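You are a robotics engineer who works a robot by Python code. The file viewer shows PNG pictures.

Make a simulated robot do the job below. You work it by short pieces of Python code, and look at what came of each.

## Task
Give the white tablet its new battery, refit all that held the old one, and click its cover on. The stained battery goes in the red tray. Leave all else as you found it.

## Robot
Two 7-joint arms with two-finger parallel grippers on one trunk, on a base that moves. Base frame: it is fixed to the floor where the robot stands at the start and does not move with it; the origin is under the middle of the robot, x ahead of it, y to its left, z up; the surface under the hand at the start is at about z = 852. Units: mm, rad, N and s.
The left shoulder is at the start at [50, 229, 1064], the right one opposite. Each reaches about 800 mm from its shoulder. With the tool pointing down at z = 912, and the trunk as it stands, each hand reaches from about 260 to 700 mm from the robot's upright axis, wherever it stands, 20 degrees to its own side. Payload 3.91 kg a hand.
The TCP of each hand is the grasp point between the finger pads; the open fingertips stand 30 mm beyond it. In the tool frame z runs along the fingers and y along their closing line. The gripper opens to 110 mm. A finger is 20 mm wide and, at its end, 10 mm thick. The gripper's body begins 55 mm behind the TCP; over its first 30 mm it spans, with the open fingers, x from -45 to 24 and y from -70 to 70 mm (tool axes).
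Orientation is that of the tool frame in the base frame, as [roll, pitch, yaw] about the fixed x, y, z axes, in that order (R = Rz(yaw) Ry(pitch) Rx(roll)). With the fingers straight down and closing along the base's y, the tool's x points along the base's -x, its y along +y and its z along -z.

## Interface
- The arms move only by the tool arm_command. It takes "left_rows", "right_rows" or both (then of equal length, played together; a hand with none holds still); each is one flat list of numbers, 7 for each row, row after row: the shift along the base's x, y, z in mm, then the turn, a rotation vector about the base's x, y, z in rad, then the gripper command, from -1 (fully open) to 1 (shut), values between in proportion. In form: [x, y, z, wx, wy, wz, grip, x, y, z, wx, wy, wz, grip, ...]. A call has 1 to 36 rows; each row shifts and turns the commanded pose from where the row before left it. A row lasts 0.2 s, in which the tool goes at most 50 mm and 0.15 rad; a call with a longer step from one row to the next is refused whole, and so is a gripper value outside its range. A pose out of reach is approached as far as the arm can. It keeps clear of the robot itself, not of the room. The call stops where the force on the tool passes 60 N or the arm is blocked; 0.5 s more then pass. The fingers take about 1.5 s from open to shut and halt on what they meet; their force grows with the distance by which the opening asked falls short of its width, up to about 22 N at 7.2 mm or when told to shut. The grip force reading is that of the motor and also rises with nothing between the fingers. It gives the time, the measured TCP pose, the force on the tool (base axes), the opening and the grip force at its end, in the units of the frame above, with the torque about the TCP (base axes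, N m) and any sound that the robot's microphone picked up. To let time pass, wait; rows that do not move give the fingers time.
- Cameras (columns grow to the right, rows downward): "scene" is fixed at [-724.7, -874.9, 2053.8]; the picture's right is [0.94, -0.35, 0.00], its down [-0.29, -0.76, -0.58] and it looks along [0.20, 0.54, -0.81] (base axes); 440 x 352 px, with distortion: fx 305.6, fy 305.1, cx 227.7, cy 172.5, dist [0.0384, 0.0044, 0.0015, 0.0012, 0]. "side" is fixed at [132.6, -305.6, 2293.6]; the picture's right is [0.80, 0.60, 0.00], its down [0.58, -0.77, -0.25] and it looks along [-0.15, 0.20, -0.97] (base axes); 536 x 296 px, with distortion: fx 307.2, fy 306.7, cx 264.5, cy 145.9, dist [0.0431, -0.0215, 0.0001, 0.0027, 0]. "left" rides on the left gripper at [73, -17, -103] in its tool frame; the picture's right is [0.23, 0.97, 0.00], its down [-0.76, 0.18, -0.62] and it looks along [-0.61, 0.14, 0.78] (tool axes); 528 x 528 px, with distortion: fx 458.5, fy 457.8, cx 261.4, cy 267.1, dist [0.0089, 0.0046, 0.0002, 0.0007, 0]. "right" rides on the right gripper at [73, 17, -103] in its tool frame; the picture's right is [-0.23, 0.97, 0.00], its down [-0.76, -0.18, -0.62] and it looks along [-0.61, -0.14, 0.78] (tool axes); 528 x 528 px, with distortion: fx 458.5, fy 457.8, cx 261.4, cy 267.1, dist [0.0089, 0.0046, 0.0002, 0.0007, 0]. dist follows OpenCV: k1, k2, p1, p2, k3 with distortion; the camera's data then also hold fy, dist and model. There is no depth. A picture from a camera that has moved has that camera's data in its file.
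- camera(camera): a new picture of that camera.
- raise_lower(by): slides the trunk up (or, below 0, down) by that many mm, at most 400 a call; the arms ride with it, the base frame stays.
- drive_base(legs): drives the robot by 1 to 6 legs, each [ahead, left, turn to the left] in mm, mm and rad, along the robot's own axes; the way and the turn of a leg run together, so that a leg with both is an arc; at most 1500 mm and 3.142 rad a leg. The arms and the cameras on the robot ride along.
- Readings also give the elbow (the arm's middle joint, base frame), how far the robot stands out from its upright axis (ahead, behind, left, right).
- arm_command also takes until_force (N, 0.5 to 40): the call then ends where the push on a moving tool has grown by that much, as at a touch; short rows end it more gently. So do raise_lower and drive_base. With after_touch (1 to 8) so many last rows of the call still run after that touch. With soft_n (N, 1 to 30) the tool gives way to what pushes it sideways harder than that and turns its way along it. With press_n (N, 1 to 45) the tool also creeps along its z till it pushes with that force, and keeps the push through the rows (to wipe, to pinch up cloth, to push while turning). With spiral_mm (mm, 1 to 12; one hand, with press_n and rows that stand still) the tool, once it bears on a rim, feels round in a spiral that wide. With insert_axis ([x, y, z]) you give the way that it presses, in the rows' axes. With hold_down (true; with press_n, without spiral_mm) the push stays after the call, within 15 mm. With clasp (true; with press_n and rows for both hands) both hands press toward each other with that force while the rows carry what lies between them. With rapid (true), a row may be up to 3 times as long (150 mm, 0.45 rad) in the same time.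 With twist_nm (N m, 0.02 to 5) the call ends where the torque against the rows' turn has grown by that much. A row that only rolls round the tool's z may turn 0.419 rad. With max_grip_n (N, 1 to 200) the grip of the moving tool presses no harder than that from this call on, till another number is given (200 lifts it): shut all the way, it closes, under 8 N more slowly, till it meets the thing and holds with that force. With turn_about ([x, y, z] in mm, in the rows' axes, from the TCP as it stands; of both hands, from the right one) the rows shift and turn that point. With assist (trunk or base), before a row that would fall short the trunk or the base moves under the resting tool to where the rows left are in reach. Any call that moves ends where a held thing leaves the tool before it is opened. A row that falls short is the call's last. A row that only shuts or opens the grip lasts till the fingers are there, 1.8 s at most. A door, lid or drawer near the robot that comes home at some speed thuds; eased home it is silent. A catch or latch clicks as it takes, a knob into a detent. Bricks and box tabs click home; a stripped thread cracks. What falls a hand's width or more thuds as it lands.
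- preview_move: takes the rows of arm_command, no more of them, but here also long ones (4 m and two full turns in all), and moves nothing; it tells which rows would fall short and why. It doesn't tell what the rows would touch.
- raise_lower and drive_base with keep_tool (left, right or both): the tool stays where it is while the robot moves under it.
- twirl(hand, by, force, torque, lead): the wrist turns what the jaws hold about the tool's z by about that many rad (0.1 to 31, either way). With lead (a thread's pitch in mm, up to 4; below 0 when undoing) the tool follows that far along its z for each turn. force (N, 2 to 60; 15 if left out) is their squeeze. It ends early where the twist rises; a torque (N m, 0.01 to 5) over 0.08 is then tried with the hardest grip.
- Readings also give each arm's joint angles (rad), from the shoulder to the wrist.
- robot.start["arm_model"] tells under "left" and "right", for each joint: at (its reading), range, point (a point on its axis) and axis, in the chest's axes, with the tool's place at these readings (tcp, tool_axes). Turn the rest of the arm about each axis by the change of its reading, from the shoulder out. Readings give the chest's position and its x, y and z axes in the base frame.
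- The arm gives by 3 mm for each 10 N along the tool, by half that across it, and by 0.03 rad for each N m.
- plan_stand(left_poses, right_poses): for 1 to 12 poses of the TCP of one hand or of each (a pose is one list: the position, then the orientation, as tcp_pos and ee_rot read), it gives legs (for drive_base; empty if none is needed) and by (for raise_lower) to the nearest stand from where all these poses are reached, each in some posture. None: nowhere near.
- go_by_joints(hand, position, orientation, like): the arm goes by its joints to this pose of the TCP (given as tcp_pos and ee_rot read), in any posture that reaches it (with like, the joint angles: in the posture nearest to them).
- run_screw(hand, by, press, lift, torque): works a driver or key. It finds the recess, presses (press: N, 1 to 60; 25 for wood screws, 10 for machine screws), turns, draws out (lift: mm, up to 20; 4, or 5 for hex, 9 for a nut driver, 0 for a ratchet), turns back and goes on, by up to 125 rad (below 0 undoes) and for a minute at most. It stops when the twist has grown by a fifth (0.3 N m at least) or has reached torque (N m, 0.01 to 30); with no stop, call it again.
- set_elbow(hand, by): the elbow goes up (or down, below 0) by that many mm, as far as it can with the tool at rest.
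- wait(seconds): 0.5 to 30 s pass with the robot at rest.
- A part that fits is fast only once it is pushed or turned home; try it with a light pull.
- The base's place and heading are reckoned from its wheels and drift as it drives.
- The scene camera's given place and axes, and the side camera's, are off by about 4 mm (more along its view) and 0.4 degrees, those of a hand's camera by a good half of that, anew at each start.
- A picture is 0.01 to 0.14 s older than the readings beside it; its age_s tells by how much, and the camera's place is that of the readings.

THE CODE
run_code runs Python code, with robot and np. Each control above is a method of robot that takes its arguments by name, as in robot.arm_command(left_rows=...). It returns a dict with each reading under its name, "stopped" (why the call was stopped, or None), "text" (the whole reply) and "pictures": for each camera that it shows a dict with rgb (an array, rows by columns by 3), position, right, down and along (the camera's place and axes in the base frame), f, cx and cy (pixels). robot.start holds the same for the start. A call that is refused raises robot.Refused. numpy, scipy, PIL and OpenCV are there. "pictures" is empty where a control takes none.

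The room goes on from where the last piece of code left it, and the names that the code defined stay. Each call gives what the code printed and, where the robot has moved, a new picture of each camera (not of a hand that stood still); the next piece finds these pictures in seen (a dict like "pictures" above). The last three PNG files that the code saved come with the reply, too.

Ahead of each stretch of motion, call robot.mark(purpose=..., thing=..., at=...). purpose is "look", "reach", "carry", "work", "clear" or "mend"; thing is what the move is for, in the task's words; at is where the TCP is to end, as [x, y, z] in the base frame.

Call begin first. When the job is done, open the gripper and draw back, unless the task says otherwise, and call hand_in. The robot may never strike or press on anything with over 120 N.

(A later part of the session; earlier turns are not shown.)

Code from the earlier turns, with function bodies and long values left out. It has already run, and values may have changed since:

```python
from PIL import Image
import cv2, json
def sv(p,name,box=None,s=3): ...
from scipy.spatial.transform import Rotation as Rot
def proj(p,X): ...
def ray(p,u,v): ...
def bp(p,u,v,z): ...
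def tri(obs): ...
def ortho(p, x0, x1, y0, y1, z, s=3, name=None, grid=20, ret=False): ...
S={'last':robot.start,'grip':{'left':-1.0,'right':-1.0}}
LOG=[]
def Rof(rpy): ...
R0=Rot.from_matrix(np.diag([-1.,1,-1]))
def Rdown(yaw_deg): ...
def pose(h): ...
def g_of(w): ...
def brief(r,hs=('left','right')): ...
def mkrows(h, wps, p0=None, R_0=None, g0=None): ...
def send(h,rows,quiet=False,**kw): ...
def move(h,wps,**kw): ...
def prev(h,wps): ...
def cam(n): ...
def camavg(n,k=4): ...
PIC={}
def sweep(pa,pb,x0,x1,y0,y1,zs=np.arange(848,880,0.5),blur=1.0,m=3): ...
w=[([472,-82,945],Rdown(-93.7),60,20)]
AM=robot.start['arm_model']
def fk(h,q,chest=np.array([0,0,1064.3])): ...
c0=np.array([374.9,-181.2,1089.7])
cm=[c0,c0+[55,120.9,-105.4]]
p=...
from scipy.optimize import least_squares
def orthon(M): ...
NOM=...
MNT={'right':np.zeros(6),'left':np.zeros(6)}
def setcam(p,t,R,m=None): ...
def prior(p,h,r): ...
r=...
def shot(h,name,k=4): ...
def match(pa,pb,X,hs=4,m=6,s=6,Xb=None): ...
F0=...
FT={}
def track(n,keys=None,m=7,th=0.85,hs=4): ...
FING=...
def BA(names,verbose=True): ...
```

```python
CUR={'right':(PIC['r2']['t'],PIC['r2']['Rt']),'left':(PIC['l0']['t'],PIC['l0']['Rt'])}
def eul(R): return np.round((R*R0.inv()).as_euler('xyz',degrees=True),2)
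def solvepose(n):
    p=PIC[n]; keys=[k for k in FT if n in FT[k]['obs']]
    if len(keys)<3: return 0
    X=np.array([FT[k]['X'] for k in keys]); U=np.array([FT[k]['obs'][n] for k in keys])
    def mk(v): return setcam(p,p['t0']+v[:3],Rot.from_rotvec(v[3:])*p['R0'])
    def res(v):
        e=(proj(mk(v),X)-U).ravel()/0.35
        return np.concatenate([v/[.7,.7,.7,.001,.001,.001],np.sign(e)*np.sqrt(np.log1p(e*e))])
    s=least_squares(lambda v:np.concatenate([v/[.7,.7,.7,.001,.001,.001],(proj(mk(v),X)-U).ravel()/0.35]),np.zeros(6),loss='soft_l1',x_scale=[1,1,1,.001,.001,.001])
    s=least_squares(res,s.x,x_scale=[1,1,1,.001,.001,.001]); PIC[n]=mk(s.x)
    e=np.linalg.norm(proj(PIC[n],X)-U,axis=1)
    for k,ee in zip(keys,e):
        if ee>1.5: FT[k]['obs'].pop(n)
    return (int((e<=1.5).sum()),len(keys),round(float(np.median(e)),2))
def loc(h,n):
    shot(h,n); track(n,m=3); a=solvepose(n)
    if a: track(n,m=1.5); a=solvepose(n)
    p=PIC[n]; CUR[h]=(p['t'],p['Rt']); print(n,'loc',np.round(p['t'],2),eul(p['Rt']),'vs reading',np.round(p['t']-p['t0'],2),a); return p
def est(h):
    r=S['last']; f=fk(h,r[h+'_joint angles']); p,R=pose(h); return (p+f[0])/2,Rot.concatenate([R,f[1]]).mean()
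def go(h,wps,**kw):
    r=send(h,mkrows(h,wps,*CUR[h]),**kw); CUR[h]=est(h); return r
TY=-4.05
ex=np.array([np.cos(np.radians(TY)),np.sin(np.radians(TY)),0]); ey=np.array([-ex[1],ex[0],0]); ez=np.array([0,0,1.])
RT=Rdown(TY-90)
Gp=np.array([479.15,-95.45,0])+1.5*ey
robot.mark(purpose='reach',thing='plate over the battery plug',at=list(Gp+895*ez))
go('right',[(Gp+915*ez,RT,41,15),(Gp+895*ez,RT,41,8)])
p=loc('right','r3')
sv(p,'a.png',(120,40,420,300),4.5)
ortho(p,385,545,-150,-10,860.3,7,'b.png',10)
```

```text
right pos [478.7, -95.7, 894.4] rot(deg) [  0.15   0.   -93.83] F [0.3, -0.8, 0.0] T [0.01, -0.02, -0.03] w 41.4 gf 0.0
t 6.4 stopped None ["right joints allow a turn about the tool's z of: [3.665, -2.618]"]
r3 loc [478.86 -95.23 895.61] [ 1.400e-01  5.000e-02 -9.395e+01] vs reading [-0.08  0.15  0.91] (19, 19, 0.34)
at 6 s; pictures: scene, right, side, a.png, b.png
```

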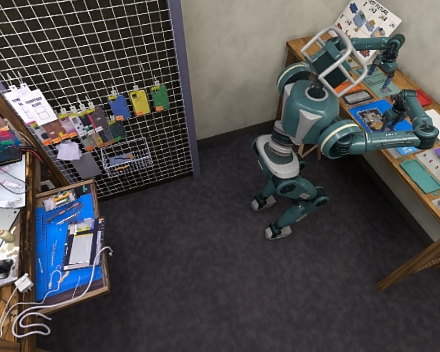

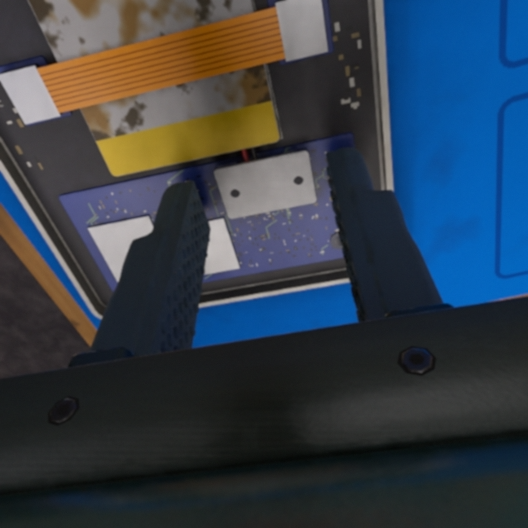

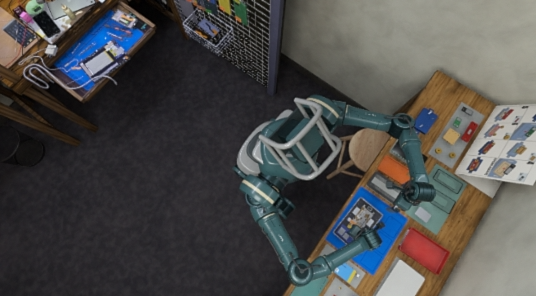

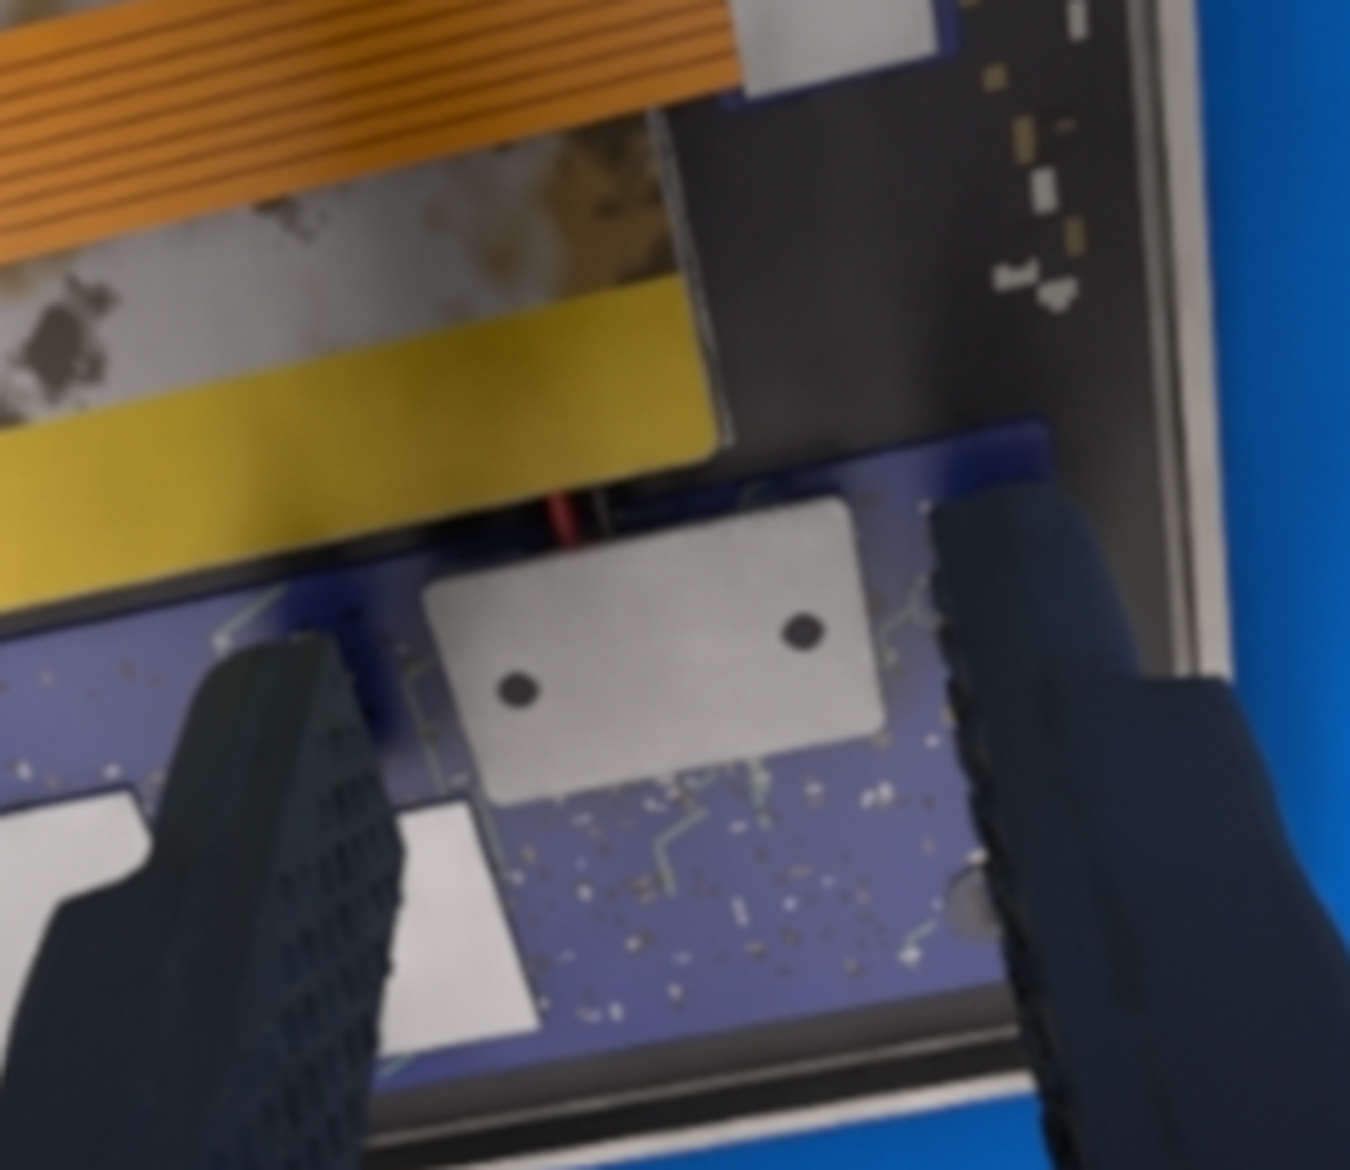

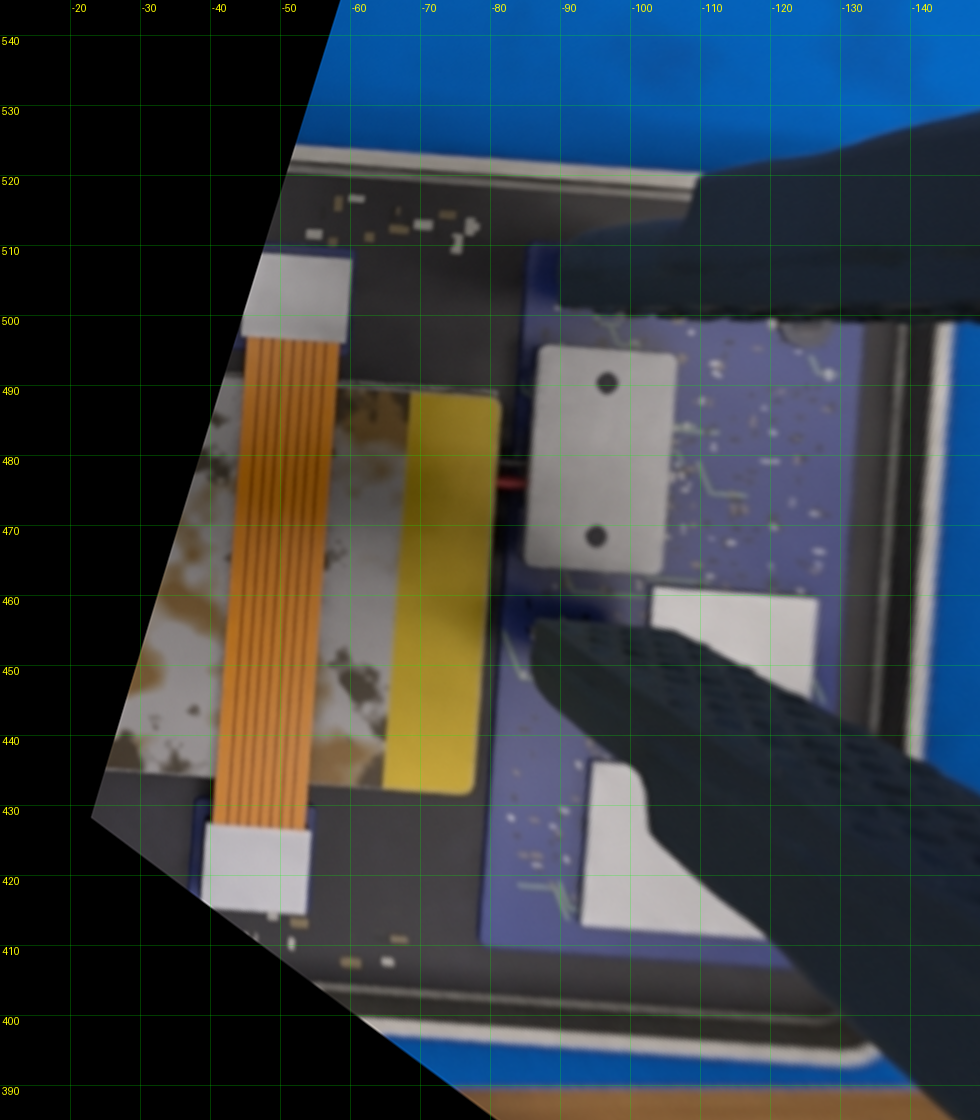

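```python
BA(['r0','r1','r2','l0','r3'],False)
for k in ['hole1','hole2','c1b','tr','st1','s4','pn4','pf4','y3']: print(k,np.round(FT[k]['X'],2))
CUR['right']=(PIC['r3']['t'],PIC['r3']['Rt'])
Gp=(FT['hole1']['X']+FT['hole2']['X'])/2*[1,1,0]+1.8*ey
robot.mark(purpose='reach',thing='plate over the battery plug',at=list(Gp+887*ez))
go('right',[(Gp+892*ez,None,None,2),(Gp+884*ez,None,None,0.8)],until_force=2.5)
p=loc('right','r4')
sv(p,'a.png',(120,40,420,300),4.5)
```

```text
cost 34.22667322306735 mount {'right': array([-8.2500e-02, -1.0952e+00, -1.7790e-01,  8.0000e-04, -1.0000e-04,
       -1.9000e-03]), 'left': array([ 4.0120e-01,  1.0707e+00,  2.0156e+00, -3.5000e-03,  1.2000e-03,
        2.3000e-03])} finger [-0.57195496  1.0210734 ]
r0 [ 374.49 -181.42 1089.86] [-0.02 -0.    0.01] [-0.07 -0.55  0.  ]
r1 [429.2  -60.7  982.57] [-0.13 -0.08 -4.  ] [ 0.31  0.12 -0.65]
r2 [474.67 -79.4  947.19] [ 1.600e-01  5.000e-02 -9.388e+01] [-0.23  0.26  0.26]
l0 [ 494.14  112.39 1044.21] [ 0.   -0.01 -0.02] [-0.03  0.07 -0.13]
r3 [478.95 -95.28 895.21] [ 1.500e-01  5.000e-02 -9.396e+01] [0.01 0.1  0.51]
hole1 [490.24 -96.27 859.83]
hole2 [468.28 -94.8  859.8 ]
c1b [ 438.49 -102.79  857.56]
tr [446.5  -87.07 856.16]
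st1 [446.72 -60.75 858.13]
s4 [511.81 -77.39 854.91]
pn4 [426.01 -53.6  859.32]
pf4 [496.12 -58.96 859.1 ]
y3 [431.54 -64.7  858.01]
right pos [480.1, -93.5, 887.8] rot(deg) [  0.15   0.   -93.94] F [0.2, -0.5, -0.3] T [-0.02, 0.01, 0.0] w 41.6 gf 0.2
t 8.5 stopped stopped in row 8 (right hand): the force on the tool changed by as much as was asked; the commanded pose now lies on the row's line, as far along as the tool got ["right joints allow a turn about the tool's z of: [3.665, -2.618]", "stopped in row 8 (right hand): the force on the tool changed by as much as was asked; the commanded pose now lies on the row's line, as far along as the tool got"]
r4 loc [479.75 -93.17 888.88] [ 1.200e-01  6.000e-02 -9.394e+01] vs reading [0.23 0.34 0.11] (18, 18, 0.16)
at 9 s; pictures: scene, right, side, a.png
```

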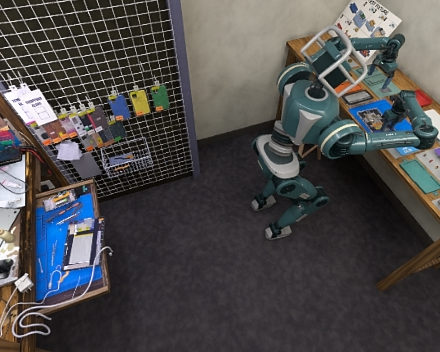

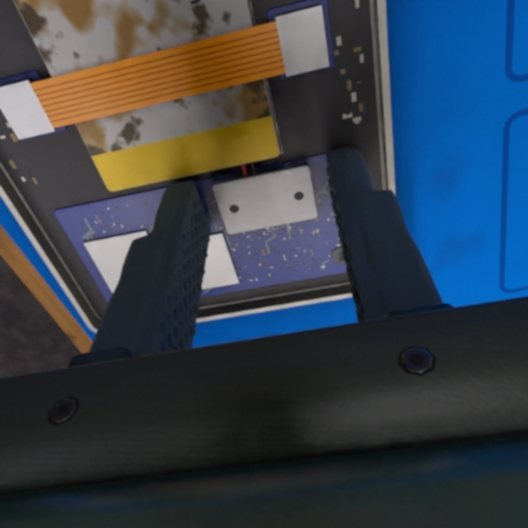

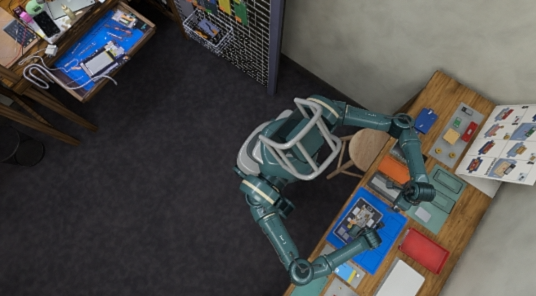

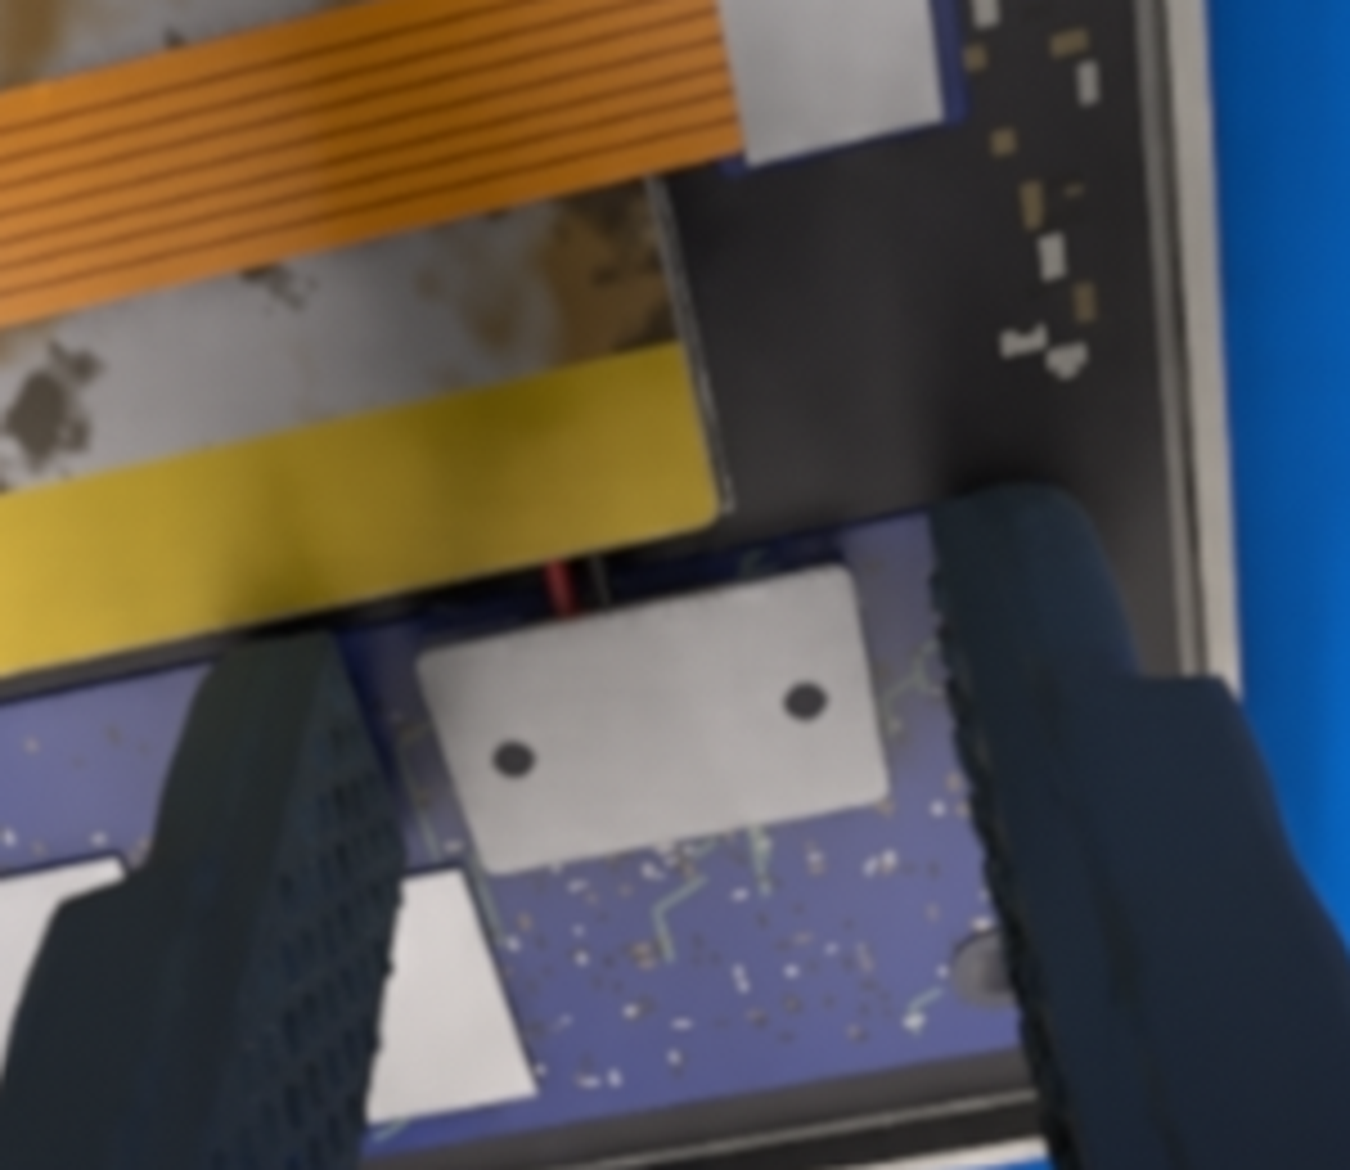

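```python
robot.mark(purpose='reach',thing='plate over the battery plug',at=list(CUR['right'][0]))
send('right',[[-0.3,0,0.3,0,0,0,g_of(36)],[0,0,0,0,0,0,g_of(31)],[0,0,0,0,0,0,g_of(20)],[0,0,0,0,0,0,g_of(20)],[0,0,0,0,0,0,g_of(20)]])
p=loc('right','plate_grip')
sv(p,'a.png',(120,40,420,300),4.5)
```

```text
right pos [480.1, -93.6, 887.8] rot(deg) [  0.15   0.   -93.83] F [-0.9, -0.4, -0.4] T [0.01, -0.02, 0.05] w 31.0 gf 22.0
t 10.3 stopped None ["right joints allow a turn about the tool's z of: [3.665, -2.618]"]
plate_grip loc [479.62 -93.23 888.85] [ 1.200e-01  7.000e-02 -9.395e+01] vs reading [0.05 0.56 0.06] (17, 18, 0.23)
at 10 s; pictures: scene, right, side, a.png
```

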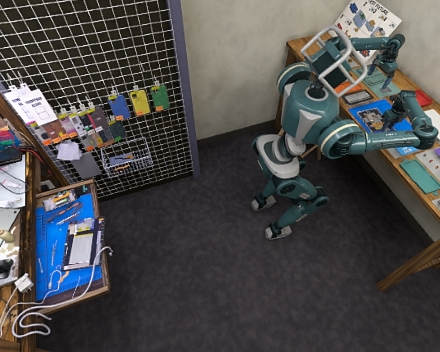

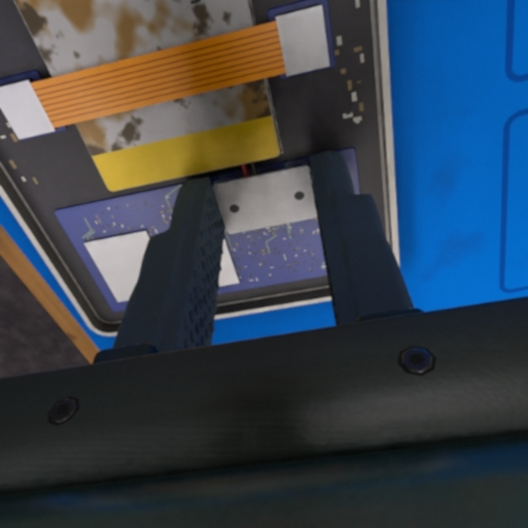

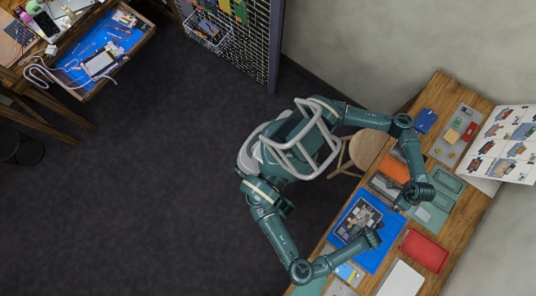

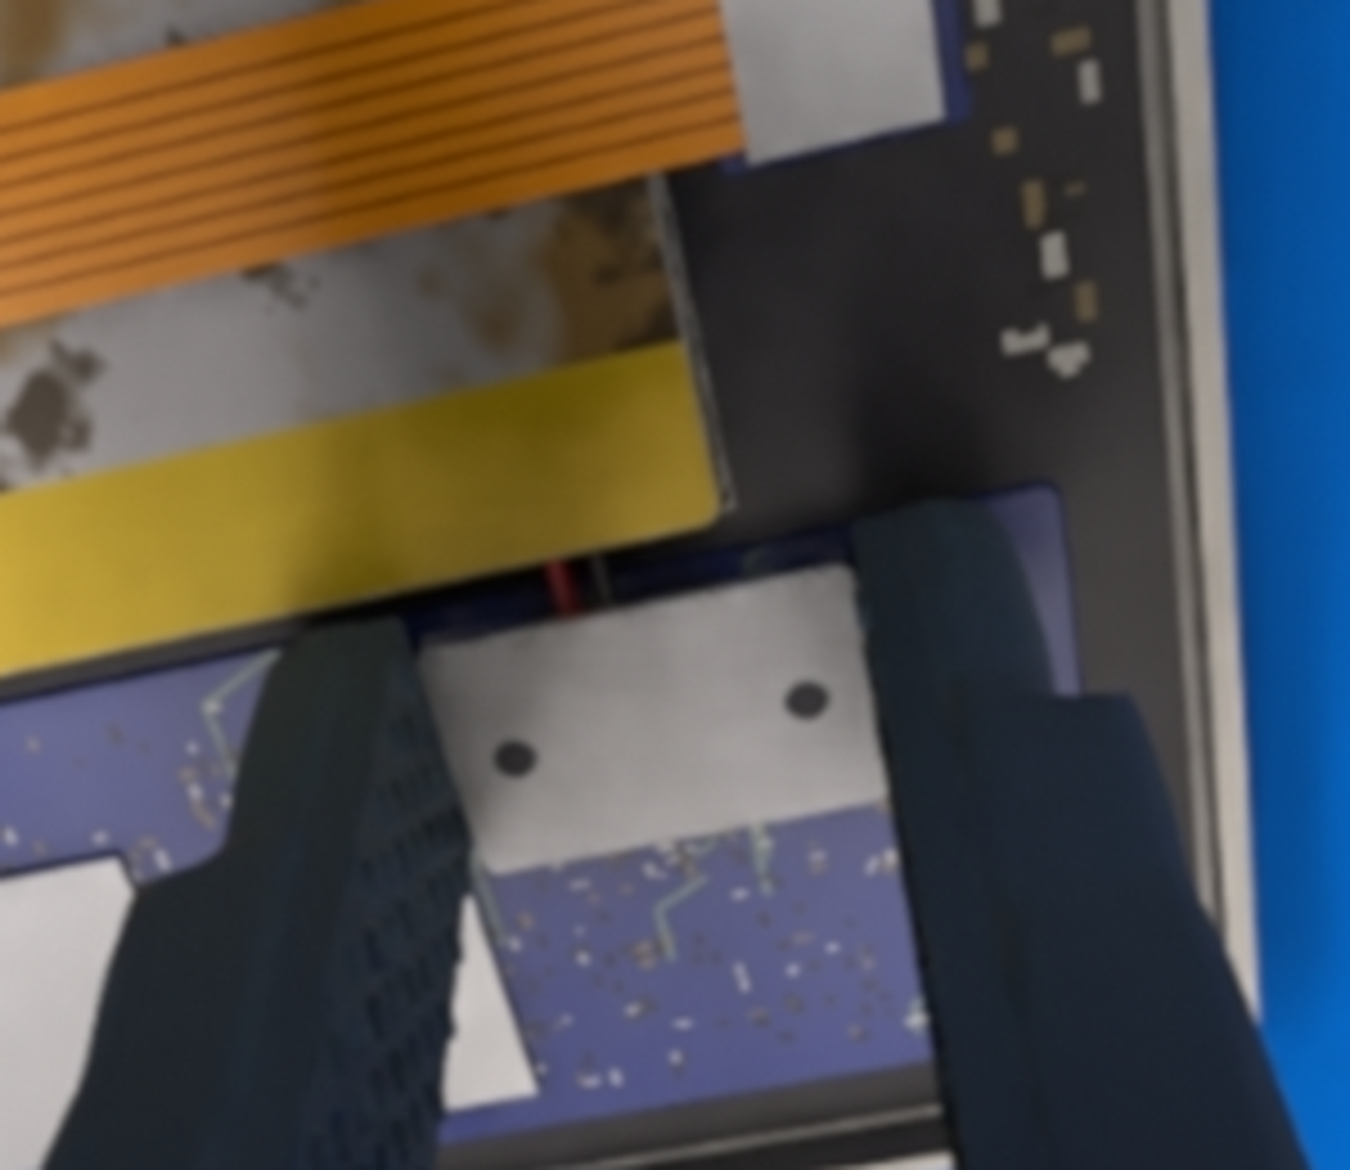

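```python
for k in ['hole1','hole2','pl1','pl2','pl3']: FT[k]['off']=True
robot.mark(purpose='work',thing='plate over the battery plug',at=list(CUR['right'][0]+8*ez))
g=S['grip']['right']
send('right',[[0,0,1,0,0,0,g]]*4+[[0,0,2,0,0,0,g]]*2,until_force=12)
p=loc('right','plate_up')
sv(p,'a.png',(120,40,420,300),4.5)
```

```text
right pos [479.2, -94.2, 897.6] rot(deg) [ 1.500e-01  6.000e-02 -9.394e+01] F [0.0, -0.1, 0.2] T [0.0, 0.01, 0.01] w 31.0 gf 21.2
t 12.0 stopped None ["right joints allow a turn about the tool's z of: [3.665, -2.618]", 'heard: pop']
plate_up loc [479.69 -93.32 897.47] [ 8.000e-02  3.000e-02 -9.393e+01] vs reading [ 0.27  0.81 -0.21] (16, 16, 0.18)
at 12 s; pictures: scene, right, side, a.png
```

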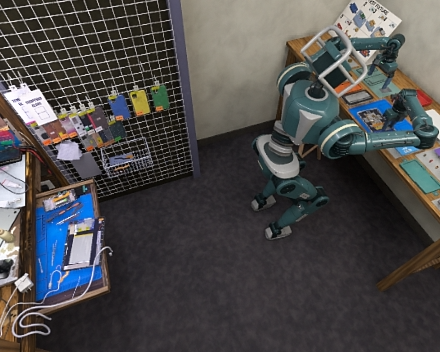

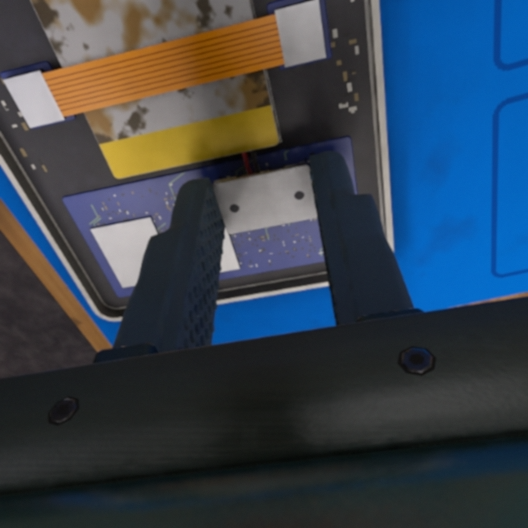

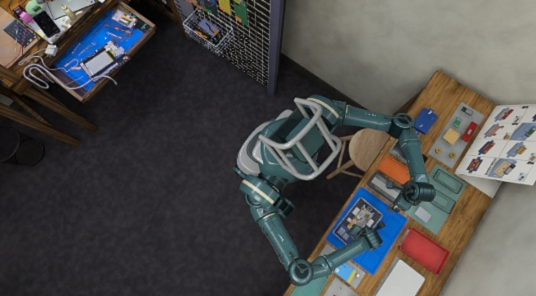

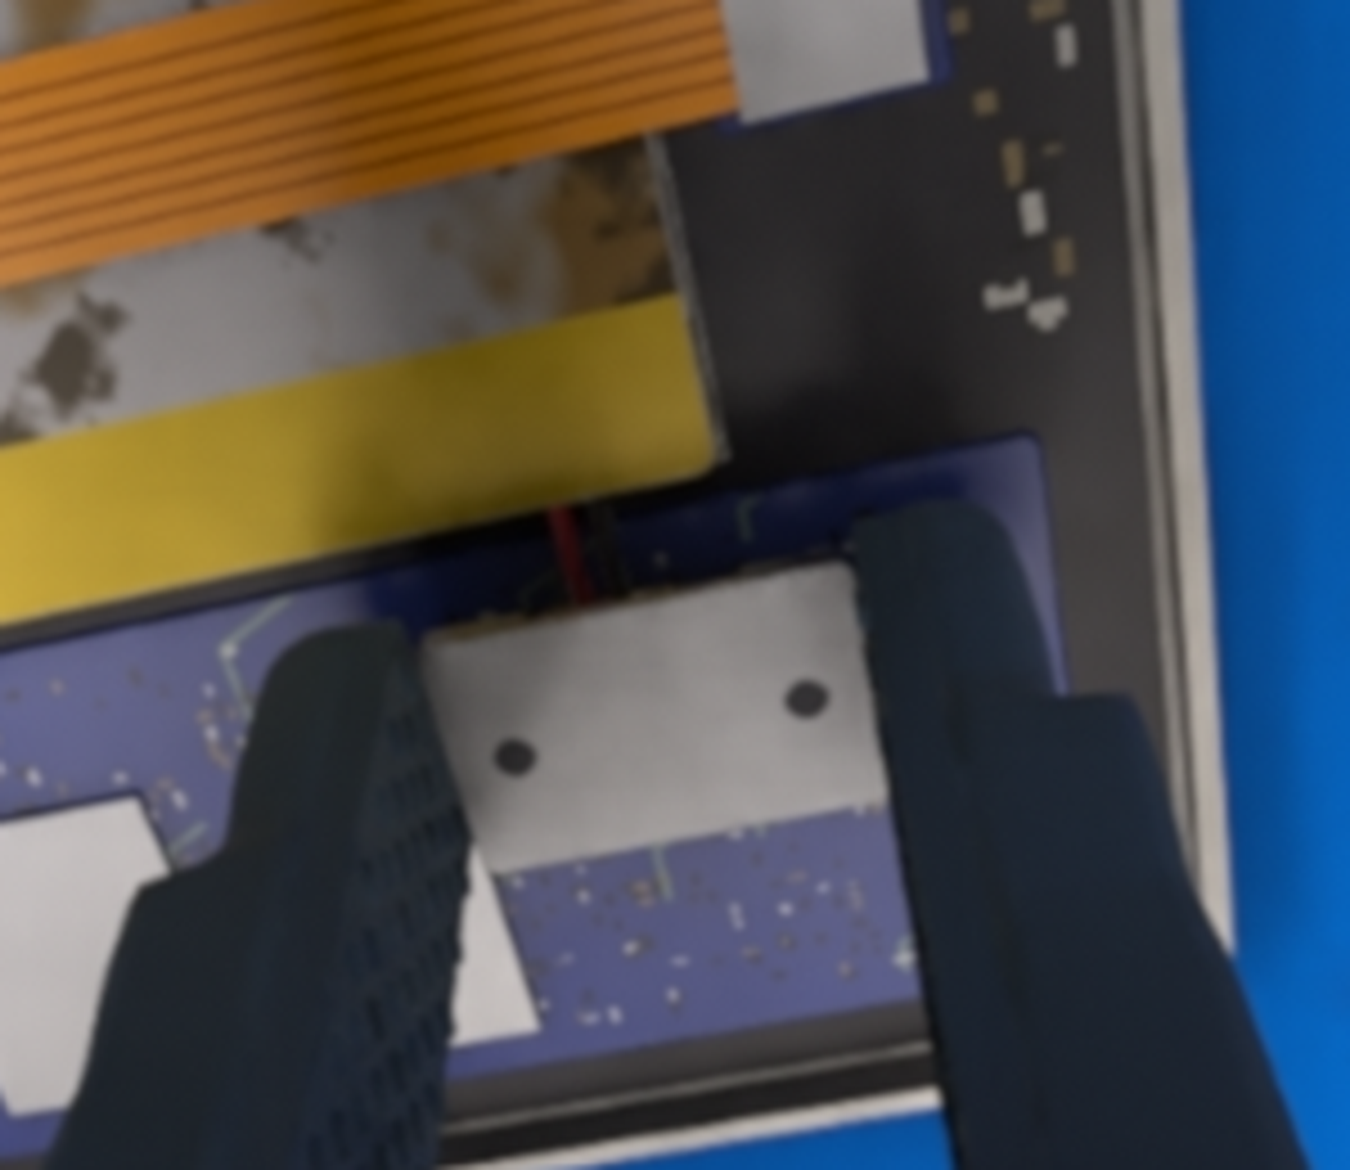

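```python
PL=np.array([580.,-135,0])
robot.mark(purpose='carry',thing='plate over the battery plug',at=list(PL+884.5*ez))
go('right',[([490,-98,910],None,None,12),([570,-131,906],None,None,25),(PL+890*ez,None,None,8)])
go('right',[(CUR['right'][0]*[1,1,0]+881*ez,None,None,0.9)],until_force=2.5)
p=loc('right','plate_down')
sv(p,'a.png',(0,0,528,350),2.6)
```

```text
right pos [579.3, -134.1, 889.5] rot(deg) [ 3.000e-02  0.000e+00 -9.383e+01] F [-0.1, -0.3, -0.6] T [0.0, 0.03, 0.01] w 31.0 gf 21.1
t 14.1 stopped None ["right joints allow a turn about the tool's z of: [3.84, -2.094]"]
right pos [579.7, -136.2, 883.4] rot(deg) [  0.15   0.   -93.83] F [-0.4, 0.7, -0.6] T [0.02, -0.02, 0.0] w 31.0 gf 21.5
t 16.5 stopped stopped in row 10 (right hand): the force on the tool changed by as much as was asked; the commanded pose now lies on the row's line, as far along as the tool got ["right joints allow a turn about the tool's z of: [3.84, -2.094]", "stopped in row 10 (right hand): the force on the tool changed by as much as was asked; the commanded pose now lies on the row's line, as far along as the tool got"]
plate_down loc [ 580.06 -135.35  883.71] [ 8.000e-02 -2.000e-02 -9.393e+01] vs reading [0. 0. 0.] 0
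at 17 s; pictures: scene, right, side, a.png
```

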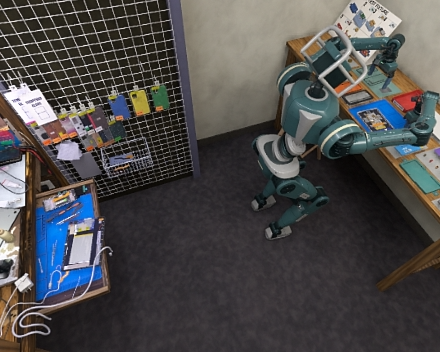

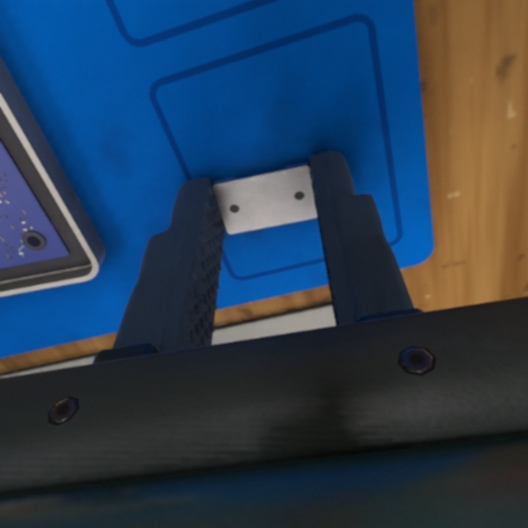

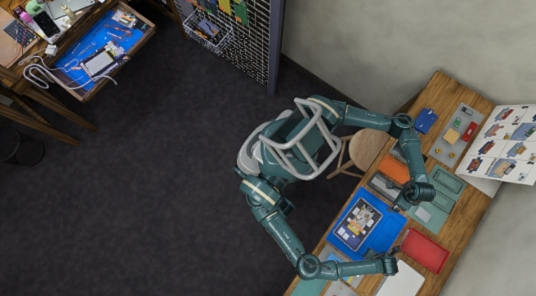

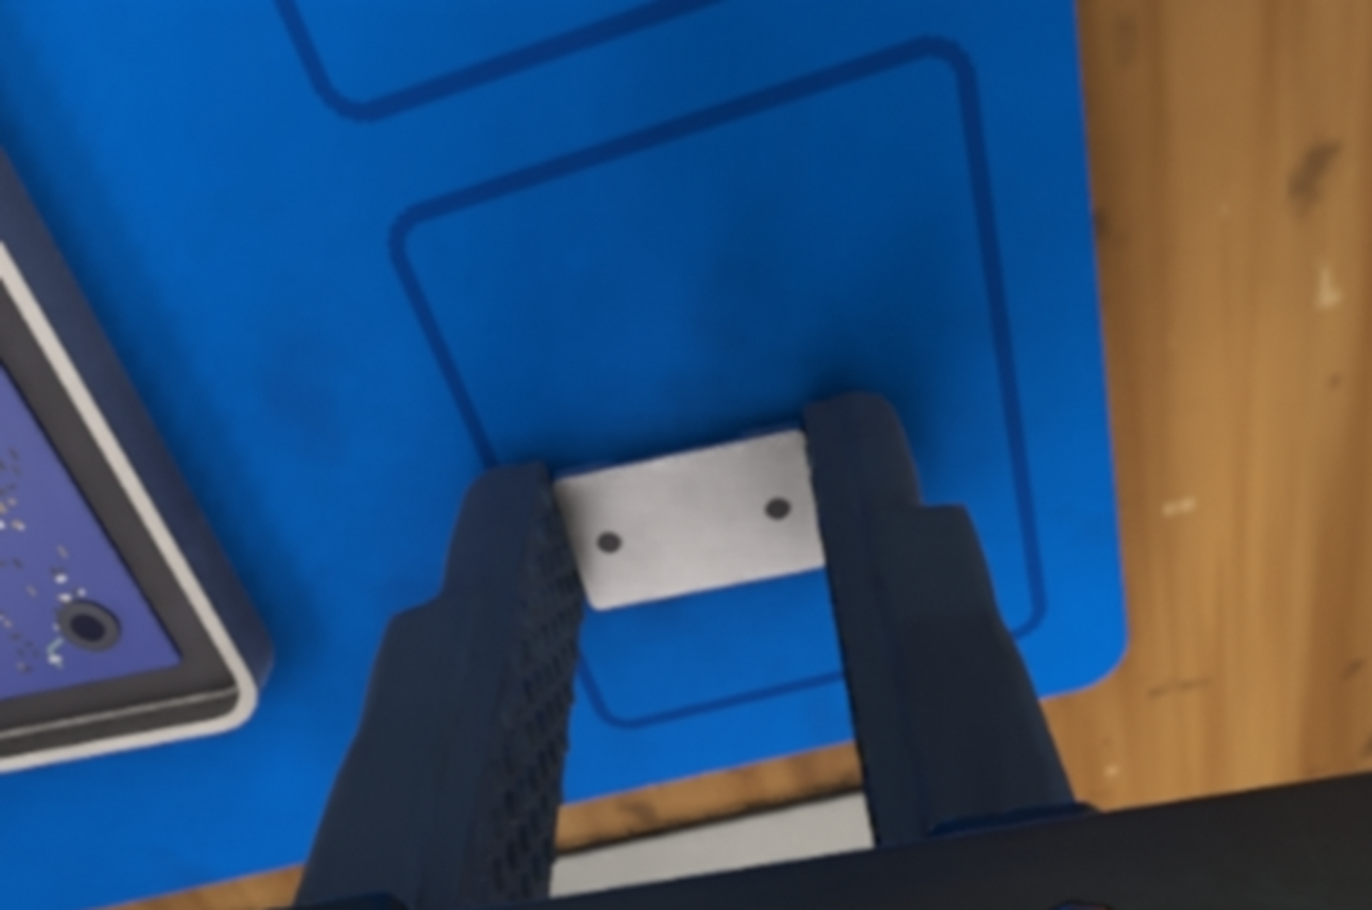

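```python
from scipy.ndimage import map_coordinates, gaussian_filter1d
O=np.array([461.3,-48.7,0])
def TL(u,v,z): return O+u*ex+v*ey+z*ez
def toTL(X): d=np.array(X)-O; return np.round([d@ex,d@ey,d[2]],2)
def samp(p,X):
    uv=proj(p,X); return np.stack([map_coordinates(p['rgb'][...,c],[uv[:,1],uv[:,0]],order=3,mode='nearest') for c in range(3)],-1)
def edge(p,C,d,half=2.0,wid=2.0):
    d=np.array(d,float); t=np.cross(ez,d); s=np.arange(-half,half,0.05)
    ws=np.linspace(-wid,wid,9)
    pr=samp(p,(C+s[None,:,None]*d+ws[:,None,None]*t).reshape(-1,3)).reshape(9,len(s),3).mean(0)
    gmag=np.linalg.norm(gaussian_filter1d(pr,4,axis=0,order=1,mode='nearest'),axis=1); i=gmag.argmax(); return C+s[i]*d
def tri_edge(names,C,d,**kw):
    A=[];b=[]
    for n in names:
        E=edge(PIC[n],C,d,**kw); r=E-PIC[n]['position']; A.append([1,-(r@d)/r[2]]); b.append((E-C)@d)
    x=np.linalg.lstsq(np.array(A),np.array(b),rcond=None)[0]; return C+x[0]*d+x[1]*ez,np.round(np.array(A)@x-b,2)
for u in [-41,-30,-20,-10,-4,10,25,41]:
    ns=['r1','r2','r3','r4']+(['r0'] if u<0 else [])
    w=7.5 if abs(u)>35 else 6.5
    print(u,[(toTL(a),b) for a,b in [tri_edge(ns,TL(u,sg*w,859.3),ey,half=1.3) for sg in(1,-1)]])
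for u in [-47.3,47.3,-35,35]: a,b=tri_edge(['r1','r2','r3','r4']+(['r0'] if u<0 else []),TL(u,-3,859.3),ex,half=1.3); print('end',toTL(a),b)
def orthoT(p,u0,u1,v0,v1,z,s=8,grid=5):
    q=dict(p); Q=Rot.from_euler('z',-np.radians(TY)); q['position']=Q.apply(p['position']-O)
    for k in('right','down','along'): q[k]=Q.apply(p[k])
    return ortho(q,u0,u1,v0,v1,z,s,None,grid)
def hcat(ims,name):
    W=sum(i.width for i in ims);H=max(i.height for i in ims); o=Image.new('RGB',(W,H));x=0
    for i in ims:o.paste(i,(x,0));x+=i.width
    o.save(name)
hcat([orthoT(PIC[n],-70,70,-22,22,860.5,8) for n in['r0','r1','r2','r4']],'a.png')
```

```text
-41 [(array([-41.  ,   6.88, 859.62]), array([-0.02, -0.03,  0.03,  0.02,  0.  ])), (array([-41.  ,  -8.41, 859.33]), array([-0.01,  0.04, -0.01, -0.02,  0.  ]))]
-30 [(array([-30.  ,   5.97, 859.38]), array([-0.03, -0.04,  0.06,  0.01,  0.01])), (array([-30.  ,  -7.42, 859.39]), array([-0.03,  0.01,  0.01,  0.  ,  0.01]))]
-20 [(array([-20.  ,   5.8 , 859.22]), array([-0.05,  0.01,  0.01,  0.01,  0.02])), (array([-20.  ,  -7.34, 859.4 ]), array([ 0.01, -0.02,  0.03, -0.02, -0.  ]))]
-10 [(array([-10.  ,   5.78, 859.25]), array([-0.02,  0.04, -0.01, -0.01,  0.01])), (array([-10.  ,  -7.35, 859.34]), array([-0.05, -0.01,  0.04, -0.01,  0.02]))]
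-4 [(array([ -4.  ,   5.82, 859.76]), array([ 0.13, -0.02, -0.  , -0.06, -0.04])), (array([ -4.  ,  -7.31, 859.23]), array([-0.05, -0.04,  0.06,  0.01,  0.02]))]
10 [(array([ 10.  ,   5.75, 859.3 ]), array([-0., -0., -0., -0.])), (array([ 10.  ,  -7.24, 859.6 ]), array([ 0.  , -0.07,  0.04,  0.03]))]
25 [(array([ 25.  ,   5.7 , 858.74]), array([-0.01, -0.04,  0.04,  0.  ])), (array([ 25.  ,  -7.45, 859.36]), array([-0.  , -0.02,  0.04, -0.02]))]
41 [(array([ 41.  ,   7.16, 858.84]), array([ 0.25,  0.44, -1.18,  0.49])), (array([ 41.  ,  -8.45, 859.3 ]), array([0., 0., 0., 0.]))]
end [-46.95  -3.   859.24] [-0.02 -0.03 -0.02  0.04  0.03]
end [ 47.47  -3.   860.31] [-0.    0.01 -0.   -0.  ]
end [-34.7   -3.   859.47] [ 0.05 -0.01  0.01  0.   -0.04]
end [ 35.43  -3.   858.84] [-0.    0.02 -0.01 -0.01]
at 17 s; pictures: a.png
```

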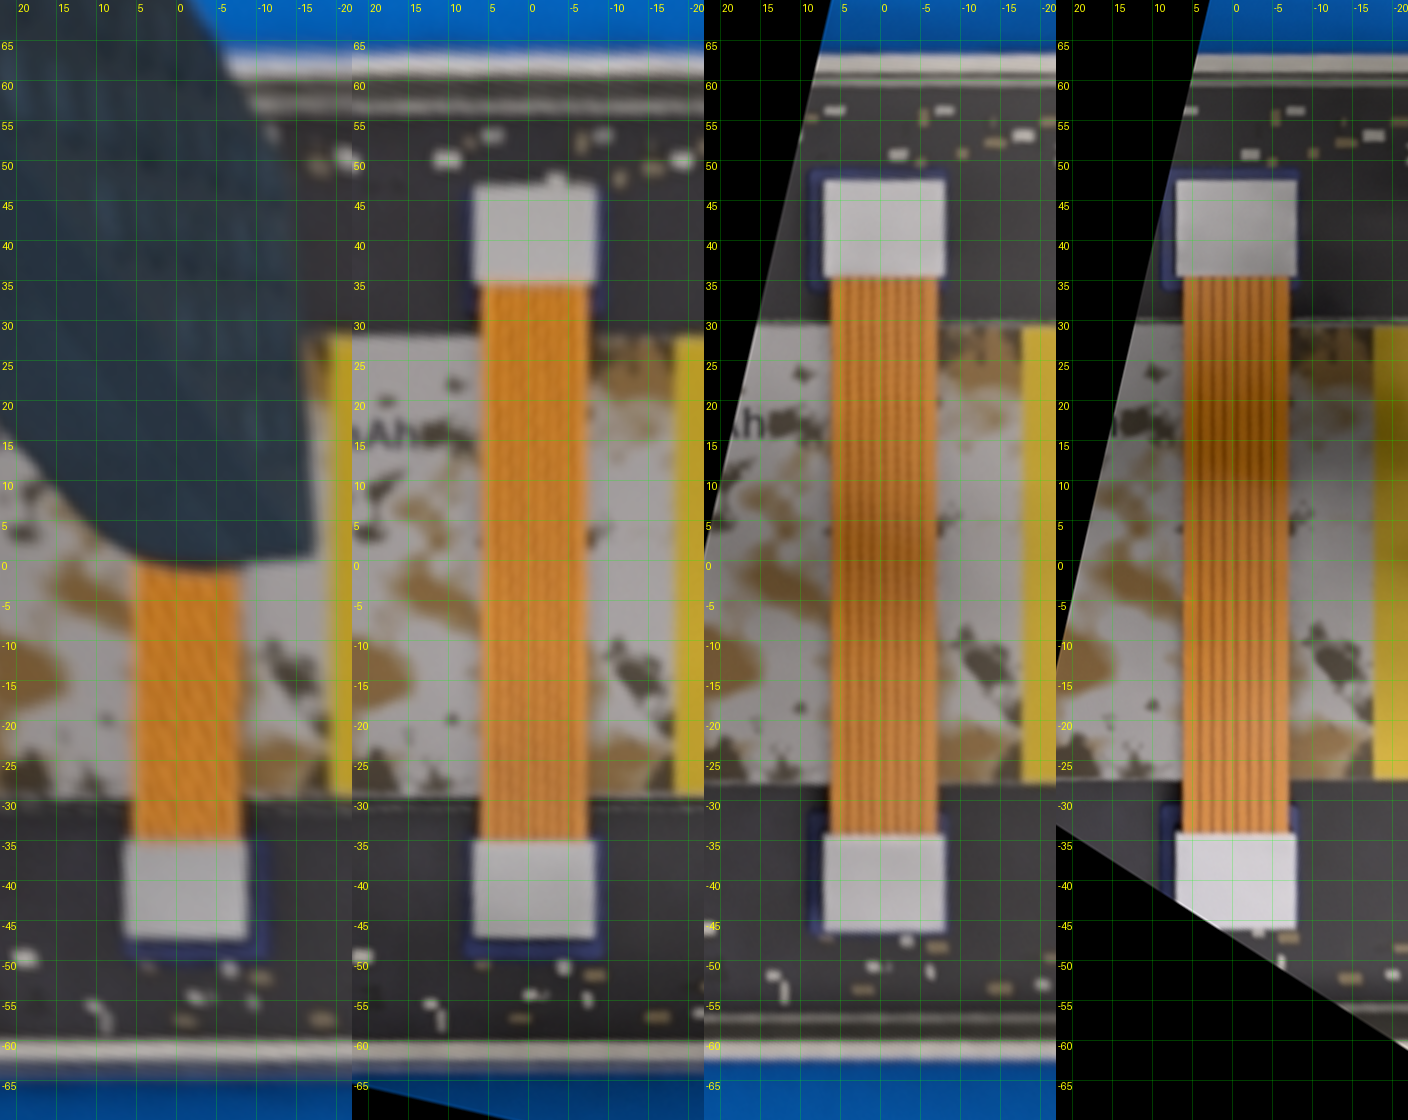

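```python
def toolpt(p,u,v,axis,val):
    d=p['Rt'].inv().apply(ray(p,u,v)); c=p['Rt'].inv().apply(p['position']-p['t']); return np.round(c+d*(val-c[axis])/d[axis],2)
for a,b in [(932,512),(1010,485),(1060,490),(1095,530),(1140,675),(1222,680)]:
    print(toolpt(PIC['r4'],120+a/4.5-.5,40+b/4.5-.5,0,9.0))
def go2(wl,wr,dl=0,dr=0,preview=False,**kw):
    L=mkrows('left',wl,*CUR['left']);Rr=mkrows('right',wr,*CUR['right'])
    L=[[0]*6+[S['grip']['left']]]*dl+L; Rr=[[0]*6+[S['grip']['right']]]*dr+Rr
    n=max(len(L),len(Rr)); L+=[[0]*6+[L[-1][6]]]*(n-len(L)); Rr+=[[0]*6+[Rr[-1][6]]]*(n-len(Rr))
    a=dict(left_rows=[float(x) for r in L for x in r],right_rows=[float(x) for r in Rr for x in r])
    if preview: print(n,robot.preview_move(**a)['text']); return
    r=robot.arm_command(**a,**kw); S['last']=r; LOG.append(r); S['grip']={'left':L[-1][6],'right':Rr[-1][6]}; brief(r)
    for h in CUR: CUR[h]=est(h)
    return r
RL=Rdown(TY+90)
Gr=TL(0.3,-0.8,0)
t=CUR['right'][0]
wr=[(t+0.3*ez,None,41,5),(t+0.6*ez,None,41,5),(t+1*ez,None,41,5),(t+20*ez,None,45,10),([490,-62,912],RT,97.5,20),(Gr+897*ez,RT,97.5,10)]
wl=[([470,185,990],RL,60,10)]
go2(wl,wr,preview=True)
```

```text
[ 9.   21.84 30.36]
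[ 9.   27.44 31.95]
[ 9.   30.51 29.58]
[ 9.   31.72 22.74]
[ 9.   31.07  3.67]
[ 9.   35.27  1.37]
15 every row is in reach
at 17 s; pictures: scene, side
```

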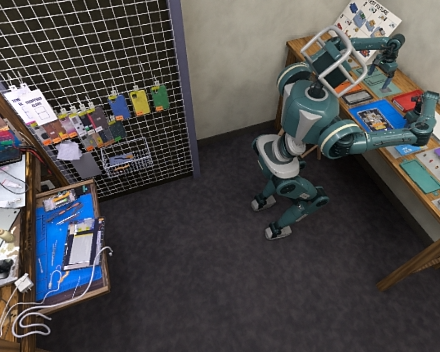

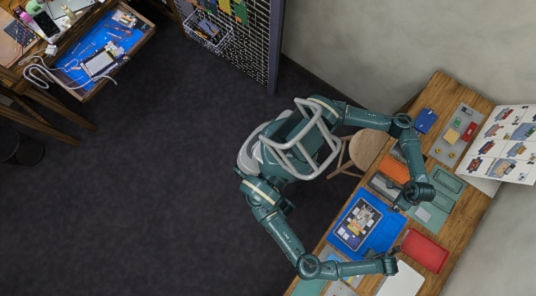

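```python
robot.mark(purpose='clear',thing='plate over the battery plug',at=list(t+20*ez))
go('right',wr[:4])
p=loc('right','plate_left')
sv(p,'a.png',(0,0,528,350),2)
robot.mark(purpose='reach',thing='ribbon across the battery',at=list(Gr+897*ez))
go2([([470,185,990],RL,60,12)],[([490,-62,912],RT,97.3,14),(Gr+897*ez,RT,97.3,7)])
p=loc('right','rib0')
sv(p,'b.png',(0,0,528,350),2.6)
orthoT(p,-70,70,-100,50,859.3,8).save('c.png')
print(toTL(p['t']))
```

```text
right pos [580.4, -135.2, 904.3] rot(deg) [  0.15   0.   -93.83] F [-0.1, 0.3, -0.2] T [-0.02, 0.03, -0.02] w 43.9 gf 0.1
t 18.2 stopped None ["right joints allow a turn about the tool's z of: [3.84, -2.094]"]
plate_left loc [ 579.57 -135.1   903.9 ] [ 1.600e-01  3.000e-02 -9.389e+01] vs reading [0. 0. 0.] 0
left pos [470.0, 184.1, 989.6] rot(deg) [-9.000e-02 -6.000e-02  8.586e+01] F [-0.2, -0.3, 0.5] T [0.0, 0.01, 0.01] w 59.8 gf 0.0
right pos [461.4, -49.0, 896.4] rot(deg) [-3.20e-01  6.00e-02 -9.44e+01] F [0.1, -0.1, 0.3] T [0.01, 0.01, -0.04] w 97.3 gf 0.0
t 21.5 stopped None ["left joints allow a turn about the tool's z of: [2.269, -4.014]", "right joints allow a turn about the tool's z of: [3.665, -2.618]"]
rib0 loc [461.32 -48.1  896.48] [-3.000e-01  9.000e-02 -9.434e+01] vs reading [-0.01  0.88 -0.38] (23, 27, 0.33)
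[-2.0000e-02  5.9000e-01  8.9648e+02]
at 21 s; pictures: scene, right, left, side, a.png, b.png, c.png
```

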